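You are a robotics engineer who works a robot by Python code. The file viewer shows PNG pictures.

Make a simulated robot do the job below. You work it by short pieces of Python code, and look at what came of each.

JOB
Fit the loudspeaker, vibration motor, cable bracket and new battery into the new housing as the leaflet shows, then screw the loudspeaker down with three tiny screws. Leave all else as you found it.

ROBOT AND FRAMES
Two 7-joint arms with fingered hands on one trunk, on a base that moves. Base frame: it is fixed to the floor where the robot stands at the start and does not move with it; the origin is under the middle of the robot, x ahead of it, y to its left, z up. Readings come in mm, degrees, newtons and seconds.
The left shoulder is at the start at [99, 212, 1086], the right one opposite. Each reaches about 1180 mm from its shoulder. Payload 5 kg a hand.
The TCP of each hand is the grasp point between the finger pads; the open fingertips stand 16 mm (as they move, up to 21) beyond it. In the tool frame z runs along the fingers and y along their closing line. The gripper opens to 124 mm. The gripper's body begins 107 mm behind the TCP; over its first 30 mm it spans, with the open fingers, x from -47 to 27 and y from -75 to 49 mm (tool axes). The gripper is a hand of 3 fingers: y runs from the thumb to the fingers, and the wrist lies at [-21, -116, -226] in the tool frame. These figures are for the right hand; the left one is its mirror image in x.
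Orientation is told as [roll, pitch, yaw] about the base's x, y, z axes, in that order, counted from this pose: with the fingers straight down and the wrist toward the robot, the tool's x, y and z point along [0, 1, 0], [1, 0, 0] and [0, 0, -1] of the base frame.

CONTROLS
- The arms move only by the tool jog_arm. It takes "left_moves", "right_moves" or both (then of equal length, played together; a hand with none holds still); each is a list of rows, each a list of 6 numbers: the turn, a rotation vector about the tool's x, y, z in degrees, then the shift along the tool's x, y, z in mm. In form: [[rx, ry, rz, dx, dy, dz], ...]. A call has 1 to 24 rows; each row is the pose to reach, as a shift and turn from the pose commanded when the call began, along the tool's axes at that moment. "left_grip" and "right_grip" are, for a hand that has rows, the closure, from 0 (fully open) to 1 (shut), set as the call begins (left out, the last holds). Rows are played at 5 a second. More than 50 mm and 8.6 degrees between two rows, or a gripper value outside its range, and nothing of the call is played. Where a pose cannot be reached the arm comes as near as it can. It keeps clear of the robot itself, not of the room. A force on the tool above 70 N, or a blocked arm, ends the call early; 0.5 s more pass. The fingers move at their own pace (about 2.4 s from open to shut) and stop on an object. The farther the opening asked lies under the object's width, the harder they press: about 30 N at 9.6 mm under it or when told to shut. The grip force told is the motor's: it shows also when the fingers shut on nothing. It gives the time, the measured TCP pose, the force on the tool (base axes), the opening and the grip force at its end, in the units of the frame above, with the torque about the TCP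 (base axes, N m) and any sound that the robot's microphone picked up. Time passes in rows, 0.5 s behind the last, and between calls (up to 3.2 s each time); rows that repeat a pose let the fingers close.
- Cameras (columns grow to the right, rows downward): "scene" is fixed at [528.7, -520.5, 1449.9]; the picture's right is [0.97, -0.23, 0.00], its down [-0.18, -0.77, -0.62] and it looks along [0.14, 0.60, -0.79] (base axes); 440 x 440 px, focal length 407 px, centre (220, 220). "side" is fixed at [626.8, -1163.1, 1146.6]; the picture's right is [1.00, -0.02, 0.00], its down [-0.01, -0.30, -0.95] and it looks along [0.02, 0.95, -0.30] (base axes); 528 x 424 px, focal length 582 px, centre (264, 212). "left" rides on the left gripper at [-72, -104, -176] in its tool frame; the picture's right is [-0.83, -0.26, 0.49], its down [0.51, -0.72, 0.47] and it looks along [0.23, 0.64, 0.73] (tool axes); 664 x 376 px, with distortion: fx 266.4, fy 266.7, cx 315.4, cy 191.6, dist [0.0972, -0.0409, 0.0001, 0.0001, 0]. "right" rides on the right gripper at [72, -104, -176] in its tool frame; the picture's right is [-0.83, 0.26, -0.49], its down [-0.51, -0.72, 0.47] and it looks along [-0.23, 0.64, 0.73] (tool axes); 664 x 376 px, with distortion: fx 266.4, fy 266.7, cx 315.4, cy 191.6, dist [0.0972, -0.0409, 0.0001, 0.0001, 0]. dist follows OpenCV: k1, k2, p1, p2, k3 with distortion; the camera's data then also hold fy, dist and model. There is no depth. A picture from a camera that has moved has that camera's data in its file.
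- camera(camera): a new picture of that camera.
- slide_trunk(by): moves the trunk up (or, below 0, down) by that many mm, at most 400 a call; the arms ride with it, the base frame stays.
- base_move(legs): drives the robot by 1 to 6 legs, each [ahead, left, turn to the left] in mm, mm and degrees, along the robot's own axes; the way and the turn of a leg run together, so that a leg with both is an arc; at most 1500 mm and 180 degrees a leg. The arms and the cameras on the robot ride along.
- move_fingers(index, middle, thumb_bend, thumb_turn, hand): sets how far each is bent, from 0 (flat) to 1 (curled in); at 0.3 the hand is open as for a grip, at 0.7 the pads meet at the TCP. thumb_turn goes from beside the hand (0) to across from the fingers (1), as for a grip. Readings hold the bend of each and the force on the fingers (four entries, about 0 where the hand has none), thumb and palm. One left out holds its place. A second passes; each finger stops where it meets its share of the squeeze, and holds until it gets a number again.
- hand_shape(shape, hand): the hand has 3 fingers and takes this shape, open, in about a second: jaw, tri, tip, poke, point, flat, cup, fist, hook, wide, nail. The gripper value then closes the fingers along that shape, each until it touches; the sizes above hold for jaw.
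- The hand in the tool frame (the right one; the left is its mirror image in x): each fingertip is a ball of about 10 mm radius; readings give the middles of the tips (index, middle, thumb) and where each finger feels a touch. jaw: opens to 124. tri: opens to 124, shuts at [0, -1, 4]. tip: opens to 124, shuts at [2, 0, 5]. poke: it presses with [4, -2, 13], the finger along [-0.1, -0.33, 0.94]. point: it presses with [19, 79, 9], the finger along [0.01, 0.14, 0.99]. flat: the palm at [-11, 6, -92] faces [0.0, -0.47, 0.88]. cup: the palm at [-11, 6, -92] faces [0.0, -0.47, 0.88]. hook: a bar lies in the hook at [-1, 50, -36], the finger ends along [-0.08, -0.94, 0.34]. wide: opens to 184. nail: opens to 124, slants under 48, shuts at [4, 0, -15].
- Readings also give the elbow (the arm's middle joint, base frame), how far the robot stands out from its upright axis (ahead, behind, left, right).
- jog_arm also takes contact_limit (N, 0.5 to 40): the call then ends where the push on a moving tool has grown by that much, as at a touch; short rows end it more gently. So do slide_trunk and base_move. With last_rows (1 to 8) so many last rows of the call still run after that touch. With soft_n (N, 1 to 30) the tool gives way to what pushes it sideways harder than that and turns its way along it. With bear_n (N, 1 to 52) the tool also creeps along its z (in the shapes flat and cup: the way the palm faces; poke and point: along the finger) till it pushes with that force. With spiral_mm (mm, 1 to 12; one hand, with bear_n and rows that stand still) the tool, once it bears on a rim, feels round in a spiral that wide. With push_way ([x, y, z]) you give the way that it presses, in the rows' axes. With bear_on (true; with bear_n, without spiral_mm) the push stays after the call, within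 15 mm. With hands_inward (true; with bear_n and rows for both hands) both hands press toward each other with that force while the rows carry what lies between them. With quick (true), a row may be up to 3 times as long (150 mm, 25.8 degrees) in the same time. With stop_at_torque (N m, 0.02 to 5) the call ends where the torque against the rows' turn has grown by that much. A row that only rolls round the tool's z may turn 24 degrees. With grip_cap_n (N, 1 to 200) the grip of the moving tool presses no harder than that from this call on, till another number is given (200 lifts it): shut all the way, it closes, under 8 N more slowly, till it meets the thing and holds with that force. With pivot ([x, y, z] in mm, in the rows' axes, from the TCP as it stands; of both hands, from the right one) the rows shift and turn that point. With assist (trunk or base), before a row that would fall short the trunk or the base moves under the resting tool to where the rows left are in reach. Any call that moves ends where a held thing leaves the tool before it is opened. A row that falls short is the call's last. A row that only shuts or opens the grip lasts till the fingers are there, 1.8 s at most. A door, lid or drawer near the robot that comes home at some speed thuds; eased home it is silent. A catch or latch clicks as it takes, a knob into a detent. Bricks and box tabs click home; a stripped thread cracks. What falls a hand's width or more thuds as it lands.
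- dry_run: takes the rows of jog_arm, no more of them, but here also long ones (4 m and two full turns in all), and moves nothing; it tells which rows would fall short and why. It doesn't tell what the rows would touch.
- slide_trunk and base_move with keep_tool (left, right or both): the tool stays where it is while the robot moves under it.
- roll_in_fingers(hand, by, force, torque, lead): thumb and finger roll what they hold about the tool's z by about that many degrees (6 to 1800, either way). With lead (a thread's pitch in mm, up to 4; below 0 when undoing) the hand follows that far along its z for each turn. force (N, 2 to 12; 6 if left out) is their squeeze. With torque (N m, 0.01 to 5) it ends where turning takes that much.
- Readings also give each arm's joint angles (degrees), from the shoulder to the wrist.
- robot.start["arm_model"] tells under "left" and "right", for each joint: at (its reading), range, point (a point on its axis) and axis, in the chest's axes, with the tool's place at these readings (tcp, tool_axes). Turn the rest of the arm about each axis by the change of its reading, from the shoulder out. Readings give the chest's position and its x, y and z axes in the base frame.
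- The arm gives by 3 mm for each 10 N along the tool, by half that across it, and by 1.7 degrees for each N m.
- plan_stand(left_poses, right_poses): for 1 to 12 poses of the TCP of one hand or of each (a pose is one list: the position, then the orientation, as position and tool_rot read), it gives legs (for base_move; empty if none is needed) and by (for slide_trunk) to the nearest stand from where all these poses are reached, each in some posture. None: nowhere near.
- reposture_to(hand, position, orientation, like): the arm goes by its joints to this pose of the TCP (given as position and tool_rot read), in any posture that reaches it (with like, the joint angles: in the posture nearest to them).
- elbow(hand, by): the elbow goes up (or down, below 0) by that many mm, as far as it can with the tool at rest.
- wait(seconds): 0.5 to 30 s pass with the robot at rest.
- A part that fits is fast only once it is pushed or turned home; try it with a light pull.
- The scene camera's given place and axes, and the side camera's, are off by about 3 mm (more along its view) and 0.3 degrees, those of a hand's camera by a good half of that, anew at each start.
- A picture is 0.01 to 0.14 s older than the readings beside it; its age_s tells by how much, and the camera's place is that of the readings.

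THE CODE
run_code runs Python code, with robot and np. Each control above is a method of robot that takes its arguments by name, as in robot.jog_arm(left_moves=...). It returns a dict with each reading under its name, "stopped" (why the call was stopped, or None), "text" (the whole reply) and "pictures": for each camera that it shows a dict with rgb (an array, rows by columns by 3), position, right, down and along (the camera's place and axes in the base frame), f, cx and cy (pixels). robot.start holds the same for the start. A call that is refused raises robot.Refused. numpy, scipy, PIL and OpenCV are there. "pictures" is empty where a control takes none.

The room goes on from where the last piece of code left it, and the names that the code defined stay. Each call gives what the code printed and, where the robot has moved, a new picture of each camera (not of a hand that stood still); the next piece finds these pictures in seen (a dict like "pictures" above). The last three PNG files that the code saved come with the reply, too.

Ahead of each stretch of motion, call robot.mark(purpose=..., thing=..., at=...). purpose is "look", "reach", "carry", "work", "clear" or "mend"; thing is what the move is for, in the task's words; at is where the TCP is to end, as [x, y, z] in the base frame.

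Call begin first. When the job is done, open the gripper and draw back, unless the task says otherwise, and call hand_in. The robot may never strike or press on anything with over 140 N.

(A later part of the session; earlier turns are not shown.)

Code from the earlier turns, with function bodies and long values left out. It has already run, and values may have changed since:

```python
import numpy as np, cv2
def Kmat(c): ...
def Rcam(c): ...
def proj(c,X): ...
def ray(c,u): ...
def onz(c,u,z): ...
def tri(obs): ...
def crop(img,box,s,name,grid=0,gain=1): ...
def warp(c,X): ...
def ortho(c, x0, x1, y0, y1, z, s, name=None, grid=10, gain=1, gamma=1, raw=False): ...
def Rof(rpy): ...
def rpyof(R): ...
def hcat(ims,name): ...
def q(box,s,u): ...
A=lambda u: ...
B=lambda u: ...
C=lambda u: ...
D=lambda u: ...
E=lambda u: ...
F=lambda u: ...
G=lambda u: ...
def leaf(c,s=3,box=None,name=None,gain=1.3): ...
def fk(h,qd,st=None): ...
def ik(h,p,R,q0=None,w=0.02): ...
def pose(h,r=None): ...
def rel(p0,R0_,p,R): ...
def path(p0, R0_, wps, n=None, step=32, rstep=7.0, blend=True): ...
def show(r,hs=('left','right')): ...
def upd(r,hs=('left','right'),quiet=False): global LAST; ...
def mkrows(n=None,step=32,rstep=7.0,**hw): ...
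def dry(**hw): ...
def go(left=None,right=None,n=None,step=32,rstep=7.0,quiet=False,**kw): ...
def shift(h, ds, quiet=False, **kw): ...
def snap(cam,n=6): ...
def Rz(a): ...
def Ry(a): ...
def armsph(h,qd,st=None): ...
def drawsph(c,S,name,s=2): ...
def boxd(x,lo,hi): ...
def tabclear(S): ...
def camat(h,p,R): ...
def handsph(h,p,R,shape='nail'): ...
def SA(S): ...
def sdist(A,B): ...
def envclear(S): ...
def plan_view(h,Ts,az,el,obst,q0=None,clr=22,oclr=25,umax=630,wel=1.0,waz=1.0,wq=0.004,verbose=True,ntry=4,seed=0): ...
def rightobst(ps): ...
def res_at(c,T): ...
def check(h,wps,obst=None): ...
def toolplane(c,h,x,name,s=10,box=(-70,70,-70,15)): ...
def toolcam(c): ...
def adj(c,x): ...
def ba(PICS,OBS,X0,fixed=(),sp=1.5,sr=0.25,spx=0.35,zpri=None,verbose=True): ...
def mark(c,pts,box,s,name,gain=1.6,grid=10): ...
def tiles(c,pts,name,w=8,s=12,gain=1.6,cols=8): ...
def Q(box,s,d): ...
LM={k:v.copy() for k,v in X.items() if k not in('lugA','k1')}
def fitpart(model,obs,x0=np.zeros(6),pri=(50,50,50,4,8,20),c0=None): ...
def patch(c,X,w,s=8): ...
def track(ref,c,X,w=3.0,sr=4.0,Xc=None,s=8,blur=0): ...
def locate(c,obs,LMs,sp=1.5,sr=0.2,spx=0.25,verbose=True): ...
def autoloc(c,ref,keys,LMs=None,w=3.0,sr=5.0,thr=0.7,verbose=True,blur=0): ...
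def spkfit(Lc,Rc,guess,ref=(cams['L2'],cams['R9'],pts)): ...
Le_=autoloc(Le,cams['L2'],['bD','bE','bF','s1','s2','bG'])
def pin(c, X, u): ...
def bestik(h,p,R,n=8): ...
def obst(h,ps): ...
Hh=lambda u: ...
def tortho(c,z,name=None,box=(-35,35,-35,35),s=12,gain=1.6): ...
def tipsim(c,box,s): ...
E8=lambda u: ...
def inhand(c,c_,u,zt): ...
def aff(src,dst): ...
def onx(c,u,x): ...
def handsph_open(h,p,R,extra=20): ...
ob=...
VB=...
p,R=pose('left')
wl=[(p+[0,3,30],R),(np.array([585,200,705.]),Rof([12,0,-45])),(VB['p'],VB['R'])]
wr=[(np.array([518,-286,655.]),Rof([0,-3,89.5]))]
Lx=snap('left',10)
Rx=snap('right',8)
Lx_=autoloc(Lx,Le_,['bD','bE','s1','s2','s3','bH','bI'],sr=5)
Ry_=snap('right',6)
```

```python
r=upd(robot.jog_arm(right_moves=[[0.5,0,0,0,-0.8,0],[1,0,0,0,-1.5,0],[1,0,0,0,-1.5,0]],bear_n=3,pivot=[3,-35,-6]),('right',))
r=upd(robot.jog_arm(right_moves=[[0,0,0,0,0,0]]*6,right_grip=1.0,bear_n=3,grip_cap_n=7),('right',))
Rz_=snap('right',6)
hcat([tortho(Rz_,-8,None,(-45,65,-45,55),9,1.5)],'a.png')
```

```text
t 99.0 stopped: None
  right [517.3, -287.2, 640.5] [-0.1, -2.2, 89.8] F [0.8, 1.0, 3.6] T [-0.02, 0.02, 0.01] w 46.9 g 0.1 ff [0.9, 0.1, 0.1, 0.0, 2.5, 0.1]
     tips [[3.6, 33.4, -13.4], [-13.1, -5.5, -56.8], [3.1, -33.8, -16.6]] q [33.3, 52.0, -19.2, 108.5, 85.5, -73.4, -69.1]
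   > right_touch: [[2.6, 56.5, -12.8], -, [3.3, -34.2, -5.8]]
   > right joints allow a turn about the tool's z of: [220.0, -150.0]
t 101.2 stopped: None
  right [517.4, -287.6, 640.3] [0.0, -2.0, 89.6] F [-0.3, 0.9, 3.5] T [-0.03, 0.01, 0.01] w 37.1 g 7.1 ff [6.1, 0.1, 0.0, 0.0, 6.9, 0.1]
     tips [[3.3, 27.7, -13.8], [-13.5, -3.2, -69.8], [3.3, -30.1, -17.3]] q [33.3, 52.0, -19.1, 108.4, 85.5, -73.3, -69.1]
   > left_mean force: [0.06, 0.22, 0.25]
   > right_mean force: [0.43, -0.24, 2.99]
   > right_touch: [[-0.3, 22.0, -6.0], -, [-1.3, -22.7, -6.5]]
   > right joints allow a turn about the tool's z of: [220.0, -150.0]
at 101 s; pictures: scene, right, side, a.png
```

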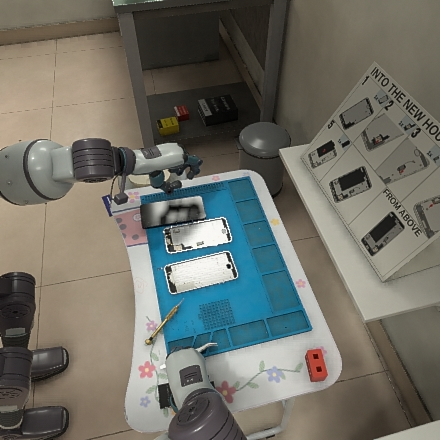

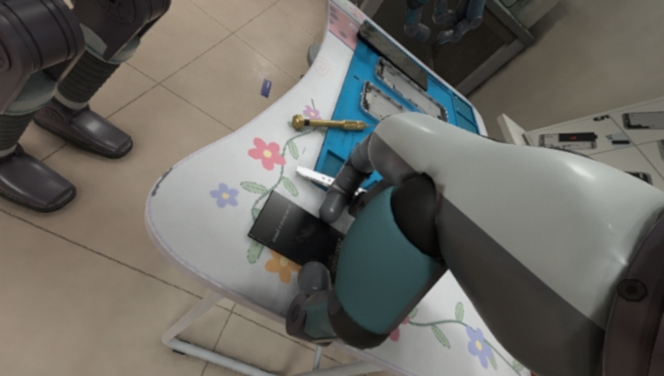

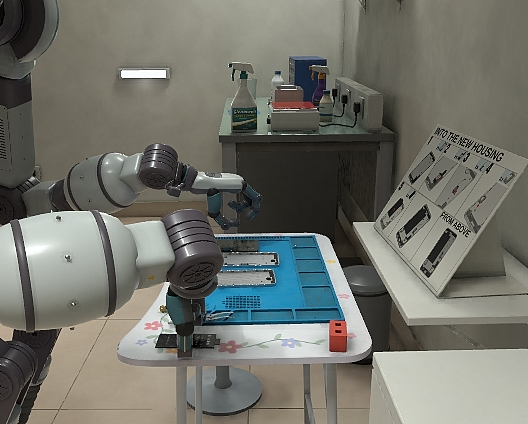

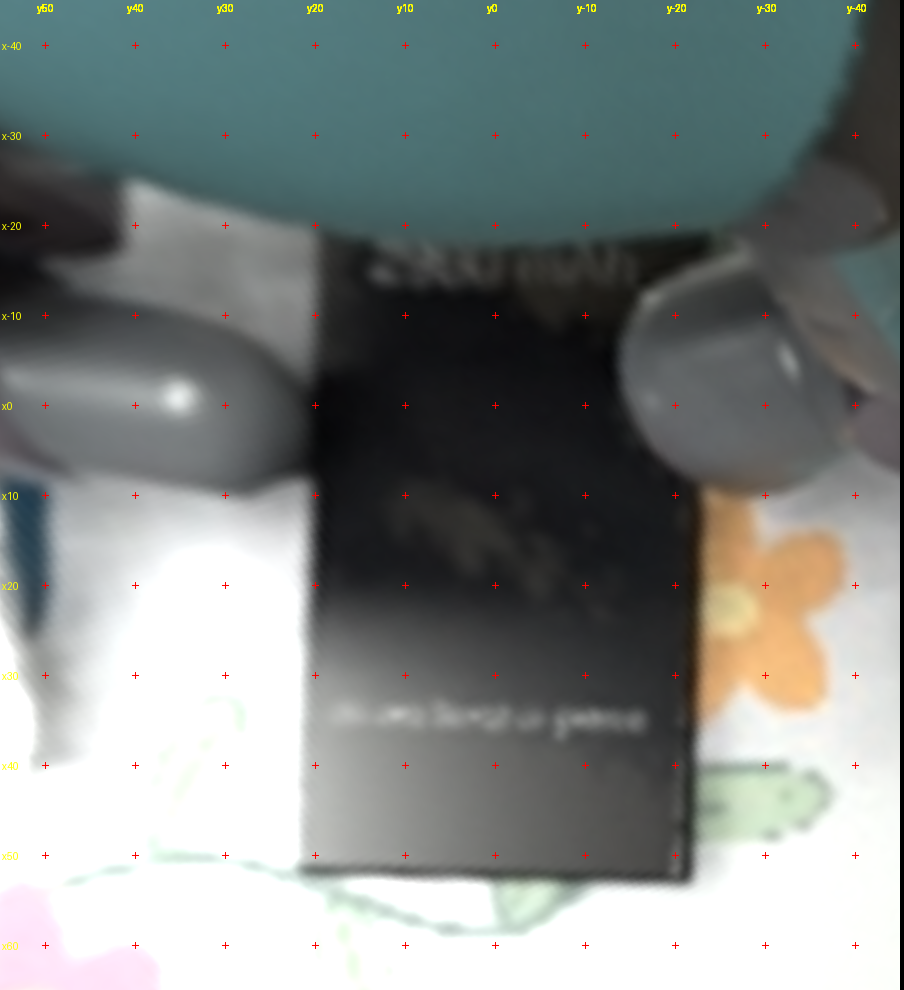

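```python
robot.mark(purpose='carry',thing='new battery',at=[621,75,651])
r=shift('right',[[0,0,3],[0,0,9],[0,0,17],[0,0,25],[0,0,33]])
RA=snap('right',6); SD4=snap('side',4)
hcat([tortho(RA,-8,None,(-45,65,-45,55),8,1.5),crop(SD4['rgb'],(140,290,240,360),10,None,10,1.2)],'a.png')
```

```text
t 102.6 stopped: None
  right [516.4, -286.8, 672.3] [0.0, -2.0, 89.6] F [0.7, -0.4, -0.4] T [0.0, -0.01, 0.01] w 36.4 g 6.9 ff [5.3, 0.1, 0.0, 0.1, 5.3, 0.1]
     tips [[3.3, 27.7, -13.8], [-13.1, -3.0, -71.2], [2.9, -29.8, -16.5]] q [33.9, 53.6, -17.8, 111.3, 86.9, -74.6, -66.4]
   > right_touch: [[-1.9, 22.3, -5.5], -, [-2.1, -21.8, -6.4]]
   > right joints allow a turn about the tool's z of: [210.0, -150.0]
at 103 s; pictures: scene, right, side, a.png
```

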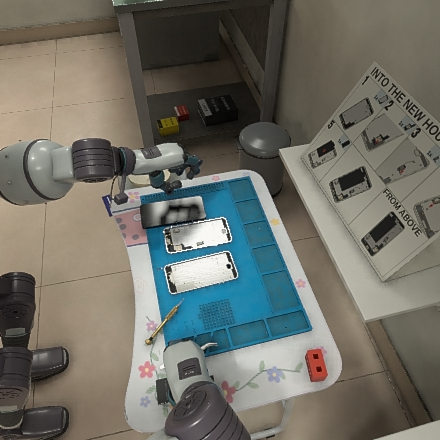

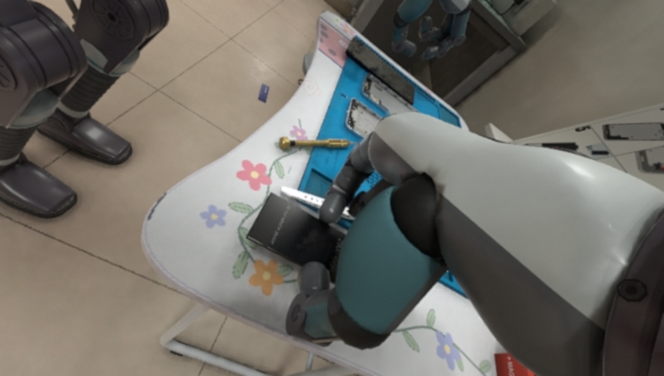

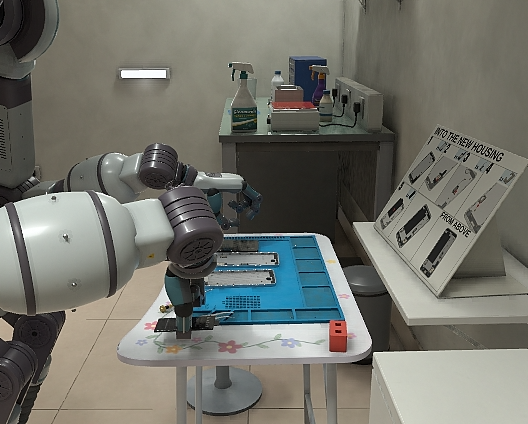

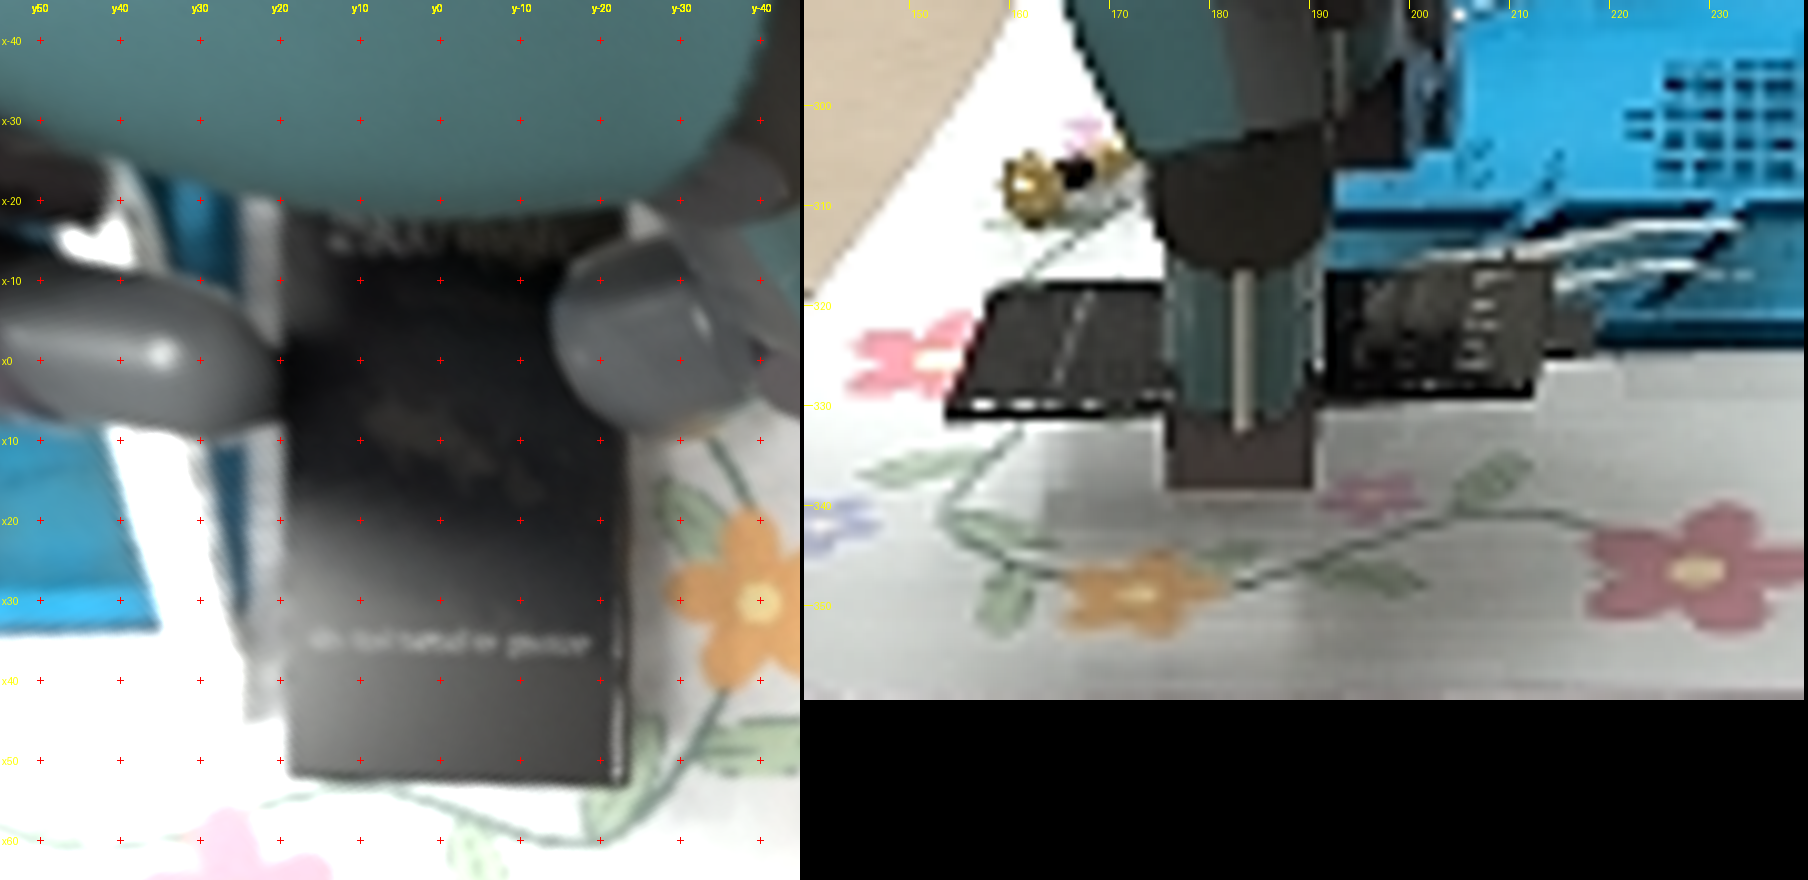

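```python
wr=[(np.array([560,-130,690.]),Rof([0,-2,90.5])),(np.array([612,50,680.]),Rof([1,-2,91.8])),(np.array([621.5,73.5,662.]),Rof([1.5,-2,92]))]
check('right',wr)
r=go(right=wr,step=30)
RB=snap('right',8); LB=snap('left',8)
LB_=autoloc(LB,Lx_,['bE','s2','s3','bF'],sr=3)
hcat([crop(LB['rgb'],(420,100,664,376),4,None,20,1.8),crop(RB['rgb'],(190,130,370,300),5,None,10,1.8)],'a.png')
```

```text
ikerr,arm-env,hand-env,other: [(0, 183, 21, 261), (0, 171, 24, 239), (0, 160, 27, 217), (0, 151, 30, 194), (0, 143, 33, 172), (0, 137, 35, 150), (0, 132, 35, 131), (0, 128, 33, 115), (0, 118, 32, 105), (0, 114, 30, 99), (0, 108, 29, 88), (0, 102, 27, 66), (0, 93, 20, 50), (0, 88, 9, 42)] [ 59.38  17.99 -42.45  95.87  62.31 -78.96 -46.58]
t 106.1 stopped: None
  right [622.7, 72.6, 662.9] [1.1, -1.8, 91.9] F [-0.2, -0.9, -1.1] T [0.01, 0.02, -0.05] w 36.4 g 7.0 ff [5.2, 0.0, 0.1, 0.0, 5.2, 0.0]
     tips [[3.3, 27.7, -13.8], [-13.1, -3.0, -71.2], [2.9, -29.8, -16.5]] q [59.7, 18.5, -43.0, 96.3, 62.4, -78.5, -46.1]
   > right_touch: [[-1.6, 21.9, -6.1], -, [-1.9, -21.8, -5.5]]
   > right joints allow a turn about the tool's z of: [100.0, -160.0]
loc [ 0.23  0.43  0.06 -0.02  0.    0.14] {'bE': [-0.0, -0.1], 's2': [-0.1, -0.2], 's3': [0.1, 0.3], 'bF': [-0.1, 0.1]}
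at 106 s; pictures: scene, right, side, a.png
```

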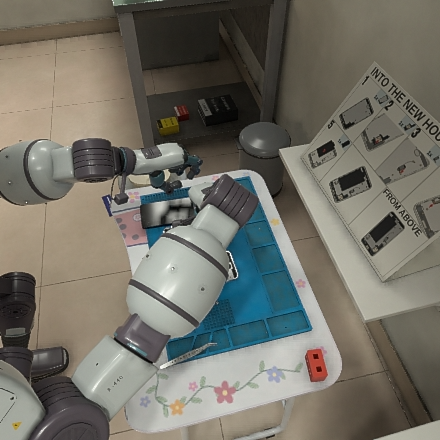

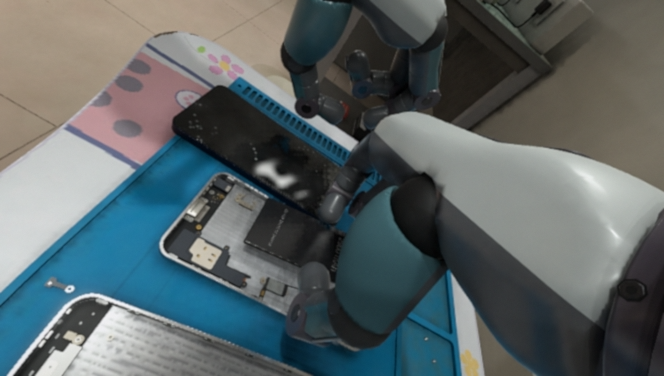

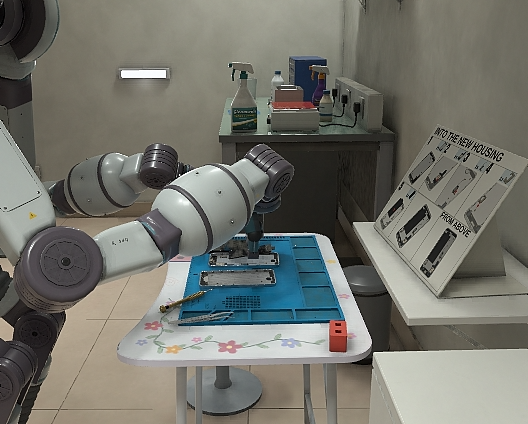

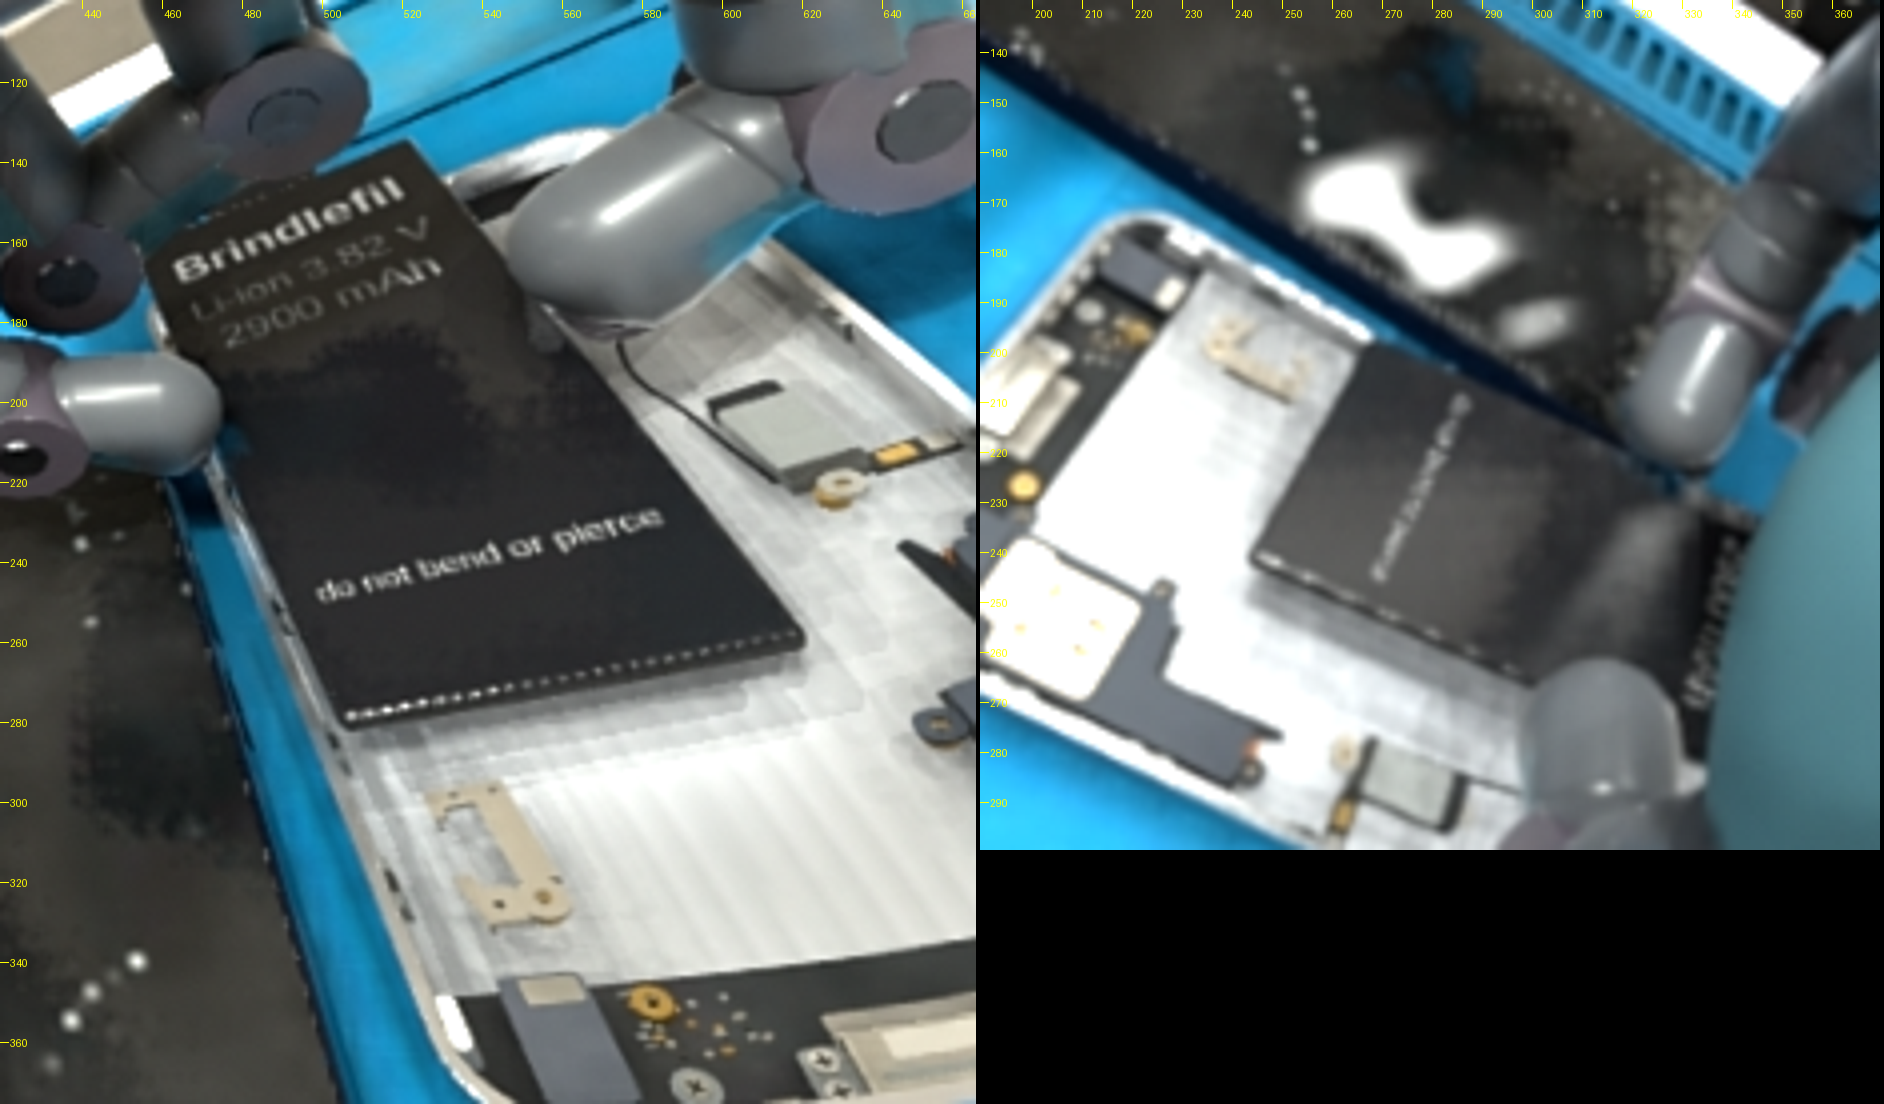

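```python
EL=lambda u:q((420,100),4,u); ER=lambda u:q((190,130),5,(u[0]-980,u[1]))
LB_=locate(LB,dict(bE=EL((652,1002)),s2=EL((824,1060)),s3=EL((697,1087)),pF=EL((543,897)),pB=EL((941,724))),{**LM,'pF':LM['bF']+[0,0,.4],'pB':LM['bB']+[0,0,.5]})
RB_=locate(RB,dict(bE=ER((1135,330)),bD=ER((1024,486)),s3=ER((1091,313)),pB=ER((1163,590)),pC=ER((1251,771))),{**LM,'pC':LM['bC']+[0,0,.5],'pB':LM['bB']+[0,0,.5]})
BLc,e1=tri([(LB_,EL((343,716))),(RB_,ER((1366,342)))]); BRc,e2=tri([(LB_,EL((803,631))),(RB_,ER((1253,555)))]); print(BLc,e1,BRc,e2,np.linalg.norm(BLc-BRc))
for z in (668,670,672,674): print(z,onz(LB_,EL((412,140)),z),onz(LB_,EL((145,262)),z))
ortho(LB_,555,680,35,110,669.5,8,'a.png',10,1.8)
```

```text
loc [ 0.55  0.3  -0.3  -0.01  0.01  0.27] {'bE': [0.3, -0.2], 's2': [0.2, -0.0], 's3': [-0.2, -0.1], 'pF': [-0.2, 0.8], 'pB': [-0.1, -0.0]}
loc [-0.38  3.08 -1.14  0.02 -0.03  0.15] {'bE': [0.2, 0.7], 'bD': [0.0, 0.0], 's3': [-0.3, -0.2], 'pB': [-0.0, -0.0], 'pC': [0.1, -0.2]}
[568.72  94.23 660.42] [array([1.09, 0.69]), array([ 0.63, -0.21])] [569.39  51.85 660.45] [array([-0.41, -0.17]), array([-0.14,  0.08])] 42.38992453853162
668 [676.94  50.21 668.  ] [672.53  95.65 668.  ]
670 [673.78  50.7  670.  ] [669.43  95.47 670.  ]
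672 [670.63  51.2  672.  ] [666.34  95.29 672.  ]
674 [667.47  51.69 674.  ] [663.25  95.11 674.  ]
at 106 s; pictures: a.png
```

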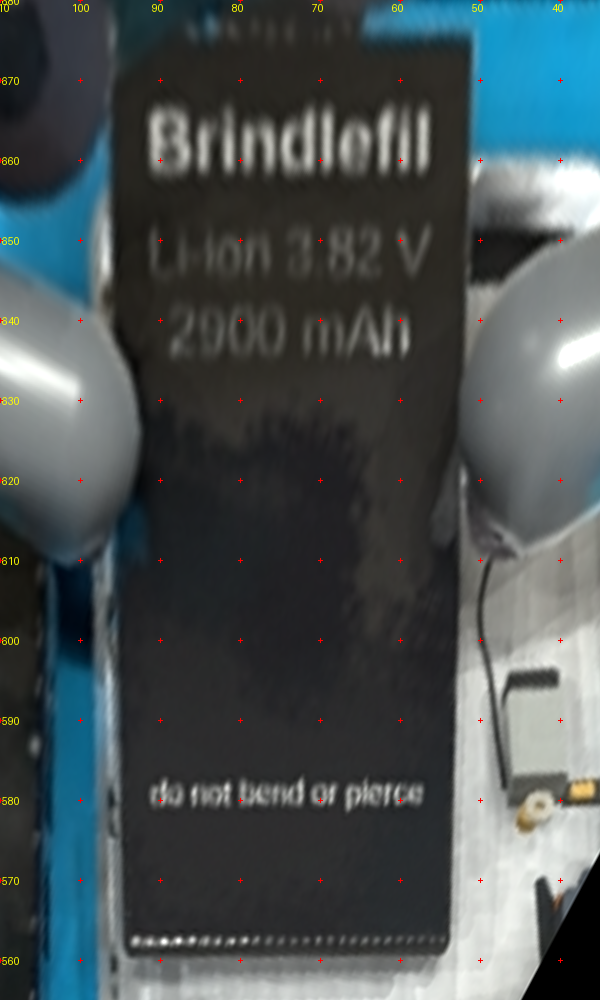

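```python
r=shift('right',[[-1.5,0.7,-2],[-1.5,0.7,-4]]+[[-1.5,0.7,-4-i*1.2] for i in range(1,9)],contact_limit=1.8)
RC=snap('right',8); LC=snap('left',8)
LC_=autoloc(LC,LB_,['bE','s2','s3','bF','bB'],sr=3)
RC_=autoloc(RC,RB_,['bE','bD','s3','bB','bC','k1'],sr=4)
tg={'L':np.array([567.4,95.3,653.2]),'R':np.array([567.9,52.5,653.2])}
hcat([mark(LC_,tg,(420,100,664,376),4,None,1.8),mark(RC_,tg,(190,130,370,300),5,None,1.8)],'a.png')
```

```text
t 108.9 stopped: stopped in row 10 (right hand): the force on the tool changed by as much as was asked; the commanded pose now lies on the row's line, as far along as the tool got
  right [620.3, 73.5, 652.0] [1.7, -2.1, 91.8] F [0.1, -0.6, -0.6] T [0.01, 0.03, -0.01] w 36.4 g 7.0 ff [6.2, 0.0, 0.0, 0.0, 5.5, 0.0]
     tips [[3.3, 27.7, -13.8], [-13.1, -3.0, -71.2], [2.9, -29.8, -16.5]] q [59.1, 18.3, -43.1, 95.1, 62.5, -77.7, -47.1]
   > right_touch: [[-0.8, 23.2, -6.5], -, [-1.9, -20.7, -5.9]]
   > right joints allow a turn about the tool's z of: [100.0, -150.0]
   > stopped in row 10 (right hand): the force on the tool changed by as much as was asked; the commanded pose now lies on the row's line, as far along as the tool got
loc [ 0.33  0.01 -0.19 -0.02 -0.04  0.25] {'bE': [0.0, 0.2], 's2': [0.1, 0.1], 's3': [-0.0, -0.2], 'bF': [-0.1, 0.0], 'bB': [-0.1, -0.1]}
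loc [-0.13  2.16 -0.97  0.03 -0.    0.08] {'bE': [-0.1, -0.1], 'bD': [0.1, -0.1], 's3': [-0.1, 0.1], 'bB': [0.1, 0.1], 'bC': [-0.1, -0.1], 'k1': [0.1, 0.0]}
at 109 s; pictures: scene, right, side, a.png
```

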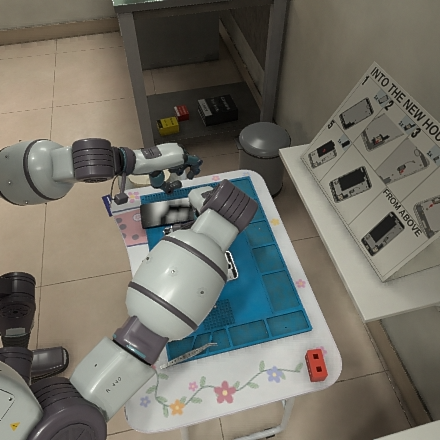

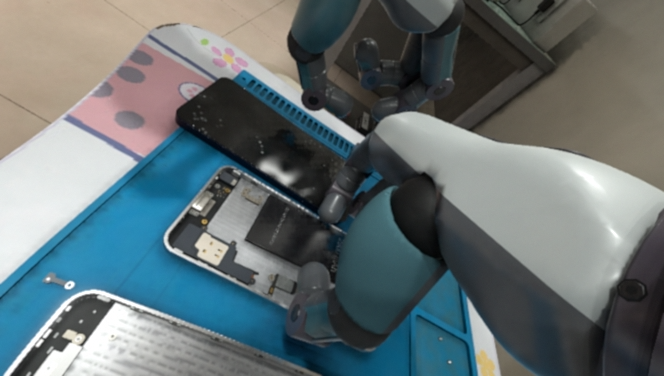

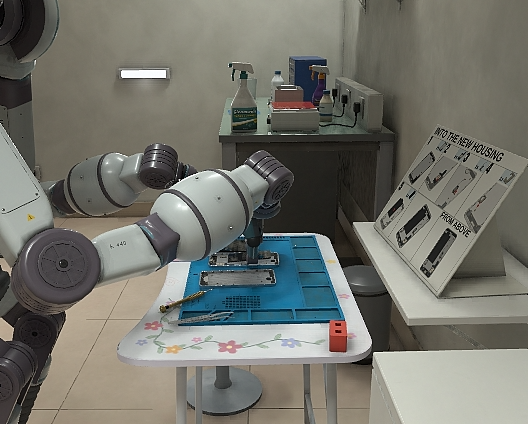

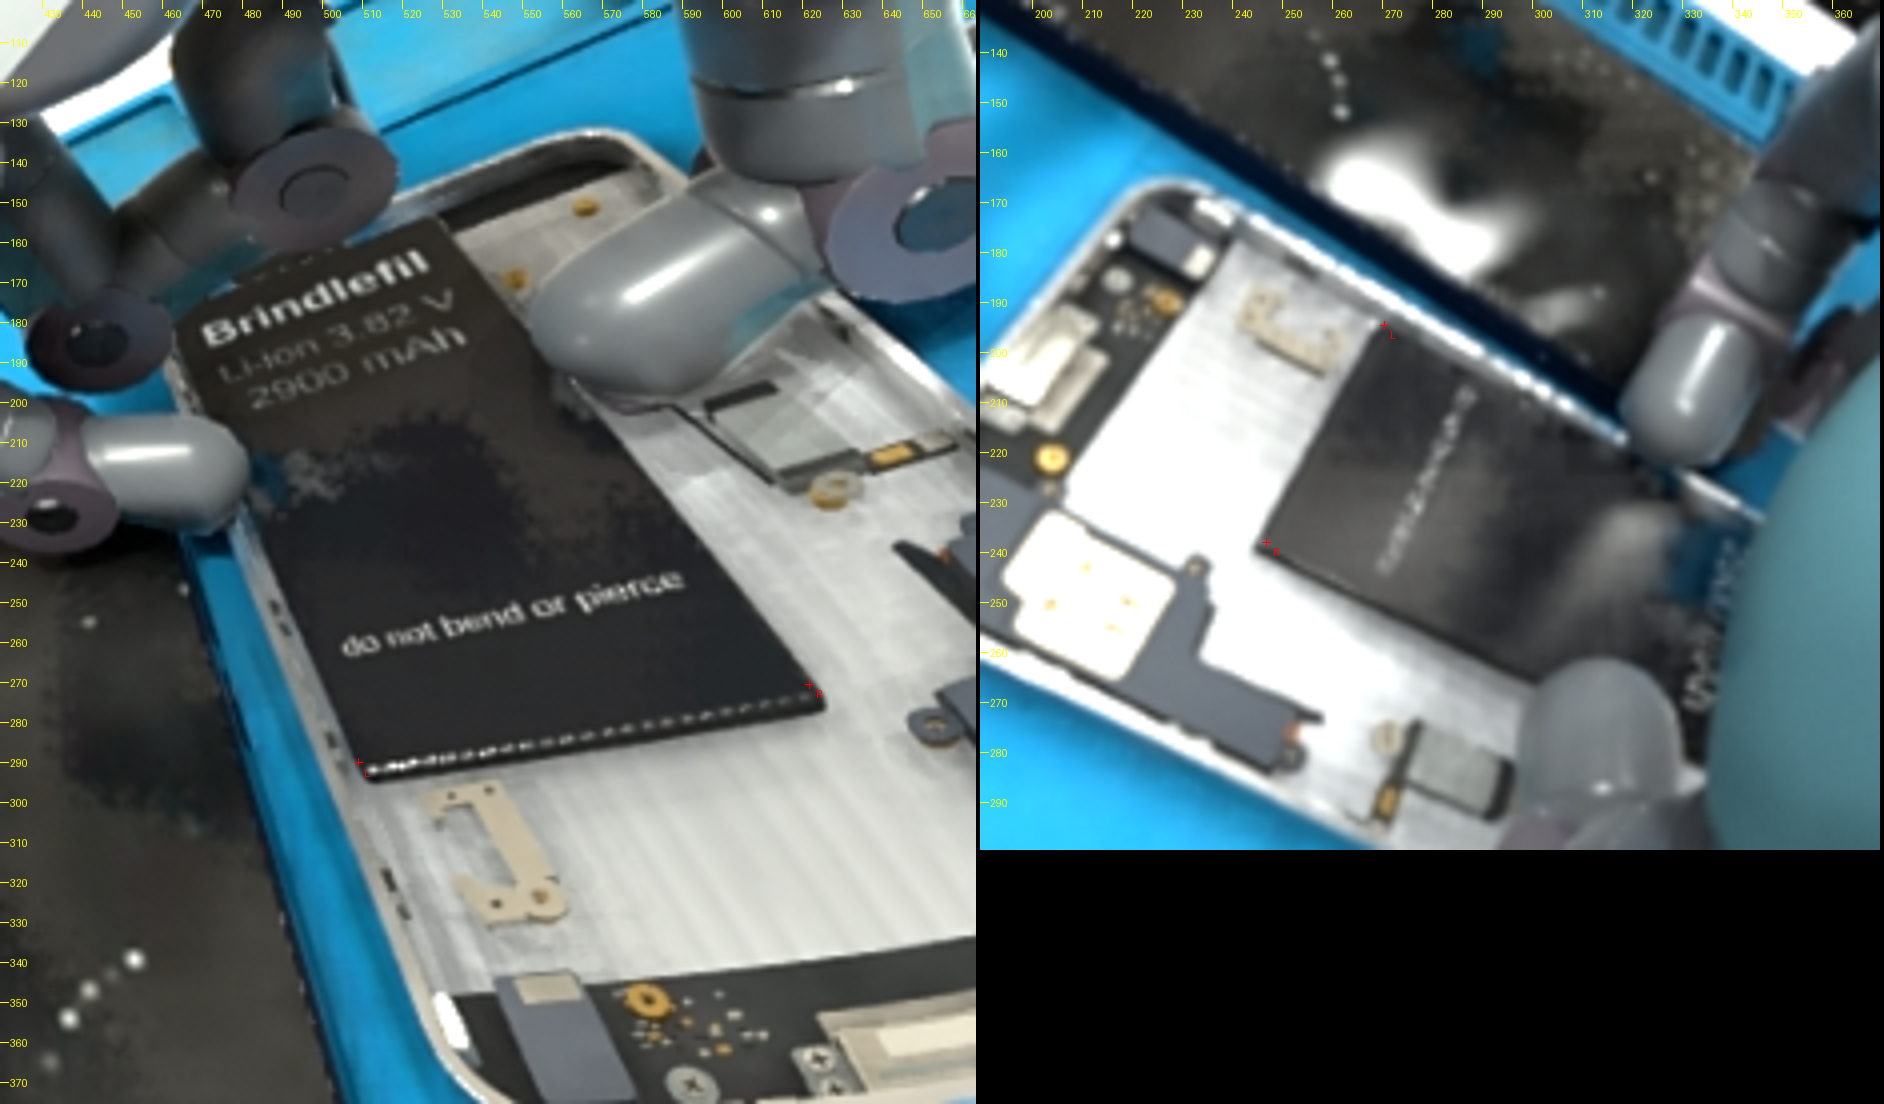

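```python
r=shift('right',[[0,0,0.3],[0,0,1],[0,0,2]],right_grip=0.64)
RD=snap('right',8); LD=snap('left',8)
LD_=autoloc(LD,LB_,['bE','s2','s3','bF','bB'],sr=3)
RD_=autoloc(RD,RB_,['bE','bD','s3','bB','bC','k1'],sr=4)
hcat([ortho(LD_,530,690,15,110,653.2,6.5,None,10,1.8),ortho(RD_,530,690,15,110,653.2,6.5,None,10,1.8)],'a.png')
```

```text
t 110.8 stopped: None
  right [620.8, 73.6, 653.4] [1.6, -2.0, 91.8] F [-0.4, -0.2, -0.7] T [0.04, 0.05, 0.0] w 45.1 g 0.1 ff [0.0, 0.0, 0.1, 0.1, 0.0, 0.1]
     tips [[3.0, 33.4, -13.8], [-13.0, -5.0, -61.0], [3.2, -33.7, -16.2]] q [59.3, 18.3, -43.1, 95.4, 62.5, -77.9, -46.9]
   > right joints allow a turn about the tool's z of: [100.0, -160.0]
loc [ 0.31 -0.04 -0.13  0.   -0.04  0.24] {'bE': [0.1, 0.2], 's2': [0.1, 0.1], 's3': [-0.0, -0.2], 'bF': [-0.1, -0.0], 'bB': [-0.1, -0.0]}
loc [ 0.48  1.31 -0.25  0.07 -0.03  0.13] {'bE': [-0.2, -0.2], 'bD': [0.1, 0.1], 's3': [-0.0, 0.0], 'bB': [0.0, 0.1], 'bC': [-0.0, -0.1], 'k1': [0.0, 0.1]}
at 111 s; pictures: scene, right, side, a.png
```

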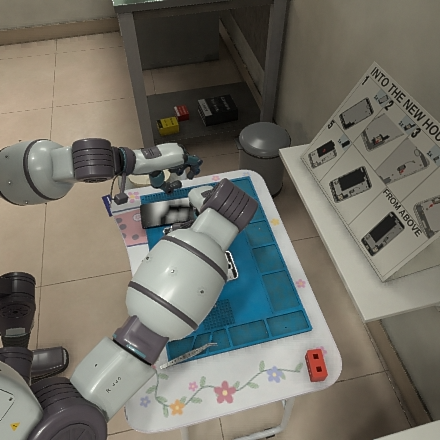

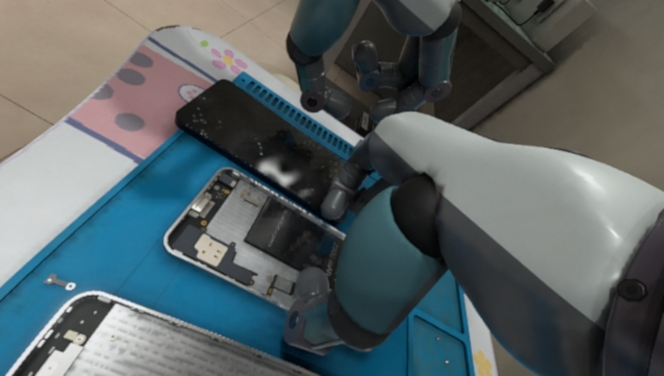

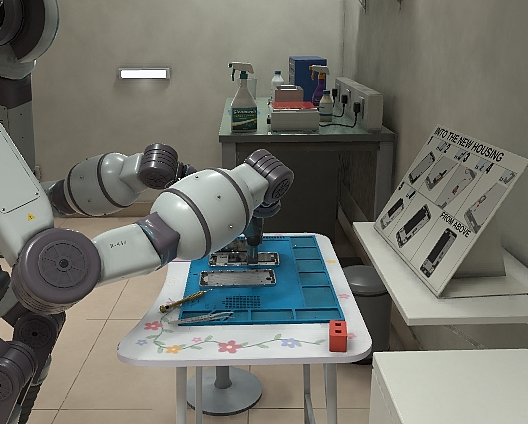

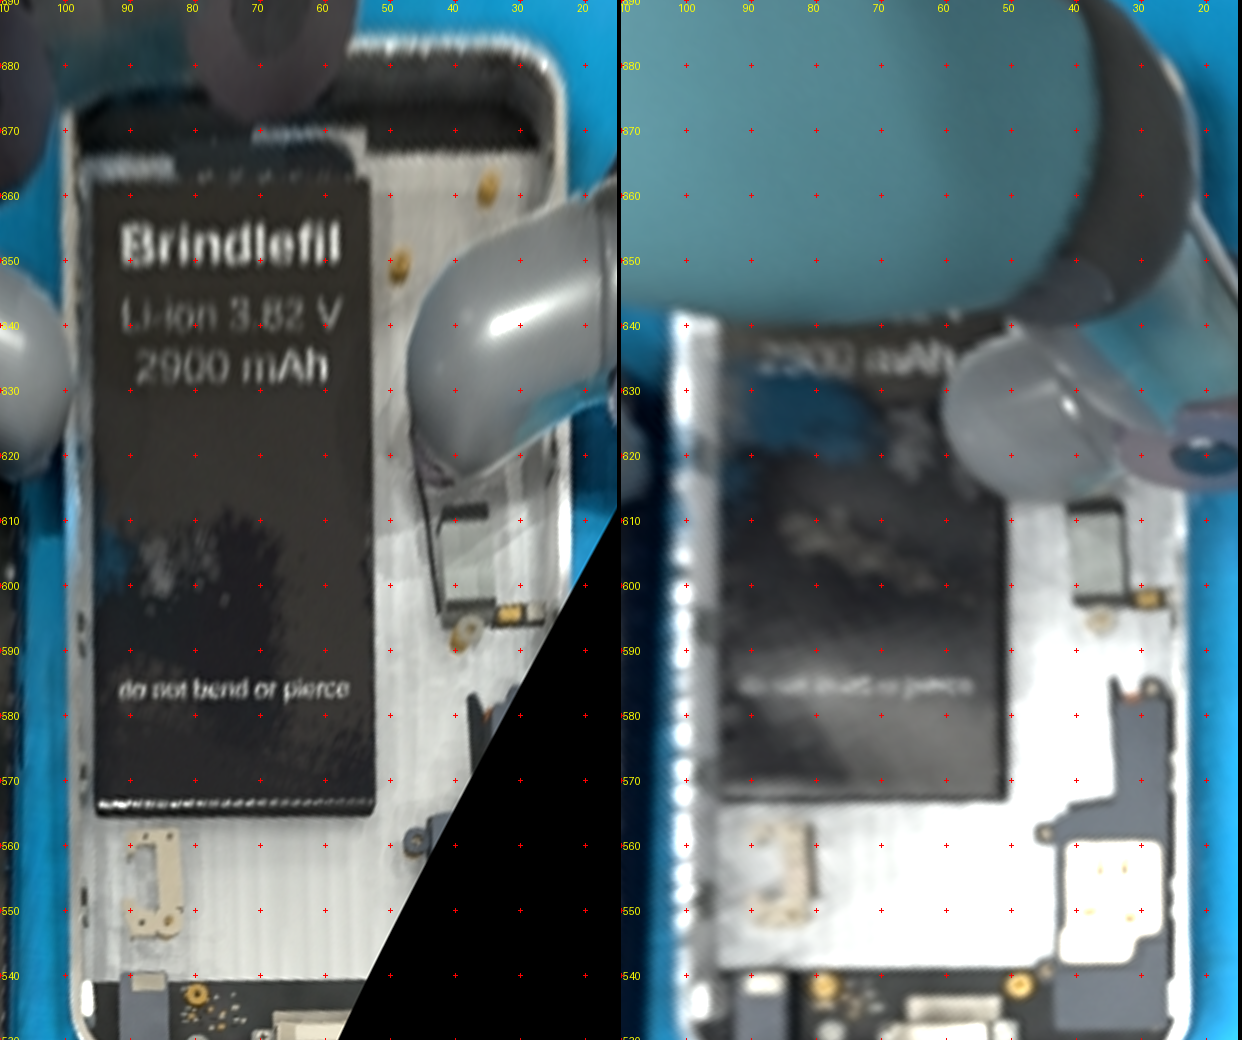

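```python
Rp_=Rof([0,13,91]); tp=np.array([4.6,19.3,-14.5]); tg=np.array([612,73,666.5])-Rp_@tp; print(tg)
robot.mark(purpose='work',thing='new battery',at=[float(v) for v in tg-[0,0,3]])
p,R=pose('right')
r=go(right=[(p+[0,-4,8],Rof([1,3,91.5])),(tg+[0,0,2],Rof([0,11,91])),(tg,Rp_)],n=5,right_grip=0.85)
r=upd(robot.jog_arm(right_moves=[[0,0,0,0,0,0]]*5,bear_n=7),('right',))
r=shift('right',[[0.6,0,0],[1.3,0,0],[1.3,0,0]],bear_n=6)
RE=snap('right',8); LE=snap('left',8)
LE_=autoloc(LE,LB_,['bE','s2','s3','bF','bB'],sr=3)
RE_=autoloc(RE,RB_,['bE','bD','s3','bB','bC','k1'],sr=4)
hcat([ortho(LE_,530,690,15,110,653.2,6.5,None,10,1.8),ortho(RE_,530,690,15,110,653.2,6.5,None,10,1.8)],'a.png')
```

```text
[616.98  51.02 656.71]
t 112.4 stopped: None
  right [616.7, 51.2, 656.4] [-0.3, 13.1, 91.0] F [0.0, 0.6, -0.2] T [0.02, -0.03, 0.01] w 21.3 g 4.8 ff [0.1, 0.0, 0.1, 0.1, 0.0, 0.0]
     tips [[5.1, 18.8, -14.4], [-13.0, -4.4, -57.3], [3.1, -22.8, -17.4]] q [63.6, 18.4, -49.4, 97.8, 52.1, -86.2, -38.0]
   > right joints allow a turn about the tool's z of: [90.0, -150.0]
t 113.9 stopped: None
  right [616.9, 50.8, 652.6] [-0.2, 12.6, 91.0] F [-0.3, 0.3, 7.4] T [0.19, 0.07, 0.01] w 18.7 g 0.1 ff [8.2, 0.0, 0.0, 0.0, 0.1, 0.0]
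     tips [[5.0, 17.8, -14.6], [-13.0, -4.4, -57.3], [2.9, -19.7, -15.6]] q [63.3, 18.6, -49.2, 97.5, 52.4, -85.5, -38.6]
   > left_mean force: [-0.35, -0.01, 0.19]
   > right_mean force: [0.06, 0.16, 4.29]
   > right_touch: [[9.0, 22.7, -5.4], -, -]
   > right joints allow a turn about the tool's z of: [90.0, -140.0]
t 115.1 stopped: None
  right [619.1, 49.2, 653.0] [-0.2, 12.7, 91.1] F [-2.2, -2.1, 7.2] T [0.19, 0.03, 0.06] w 18.2 g 0.0 ff [7.7, 0.0, 0.1, 0.0, 0.0, 0.1]
     tips [[5.0, 18.9, -14.6], [-13.0, -4.4, -57.3], [2.9, -19.7, -15.6]] q [63.4, 18.5, -49.3, 97.4, 52.4, -85.6, -38.7]
   > right_touch: [[9.4, 22.8, -4.9], -, -]
   > right joints allow a turn about the tool's z of: [90.0, -140.0]
loc [-0.12 -0.46  0.93  0.03 -0.03  0.06] {'bE': [0.2, 0.3], 's2': [0.3, 0.2], 's3': [-0.2, -1.0], 'bF': [-0.3, -0.0], 'bB': [-0.1, 0.0]}
loc [ 0.1   2.59 -0.    0.09 -0.02  0.13] {'bE': [-0.0, -0.1], 'bD': [0.1, 0.0], 's3': [-0.2, 0.1], 'bB': [0.1, -0.3], 'bC': [-0.1, 0.0], 'k1': [0.0, 0.1]}
at 115 s; pictures: scene, right, side, a.png
```

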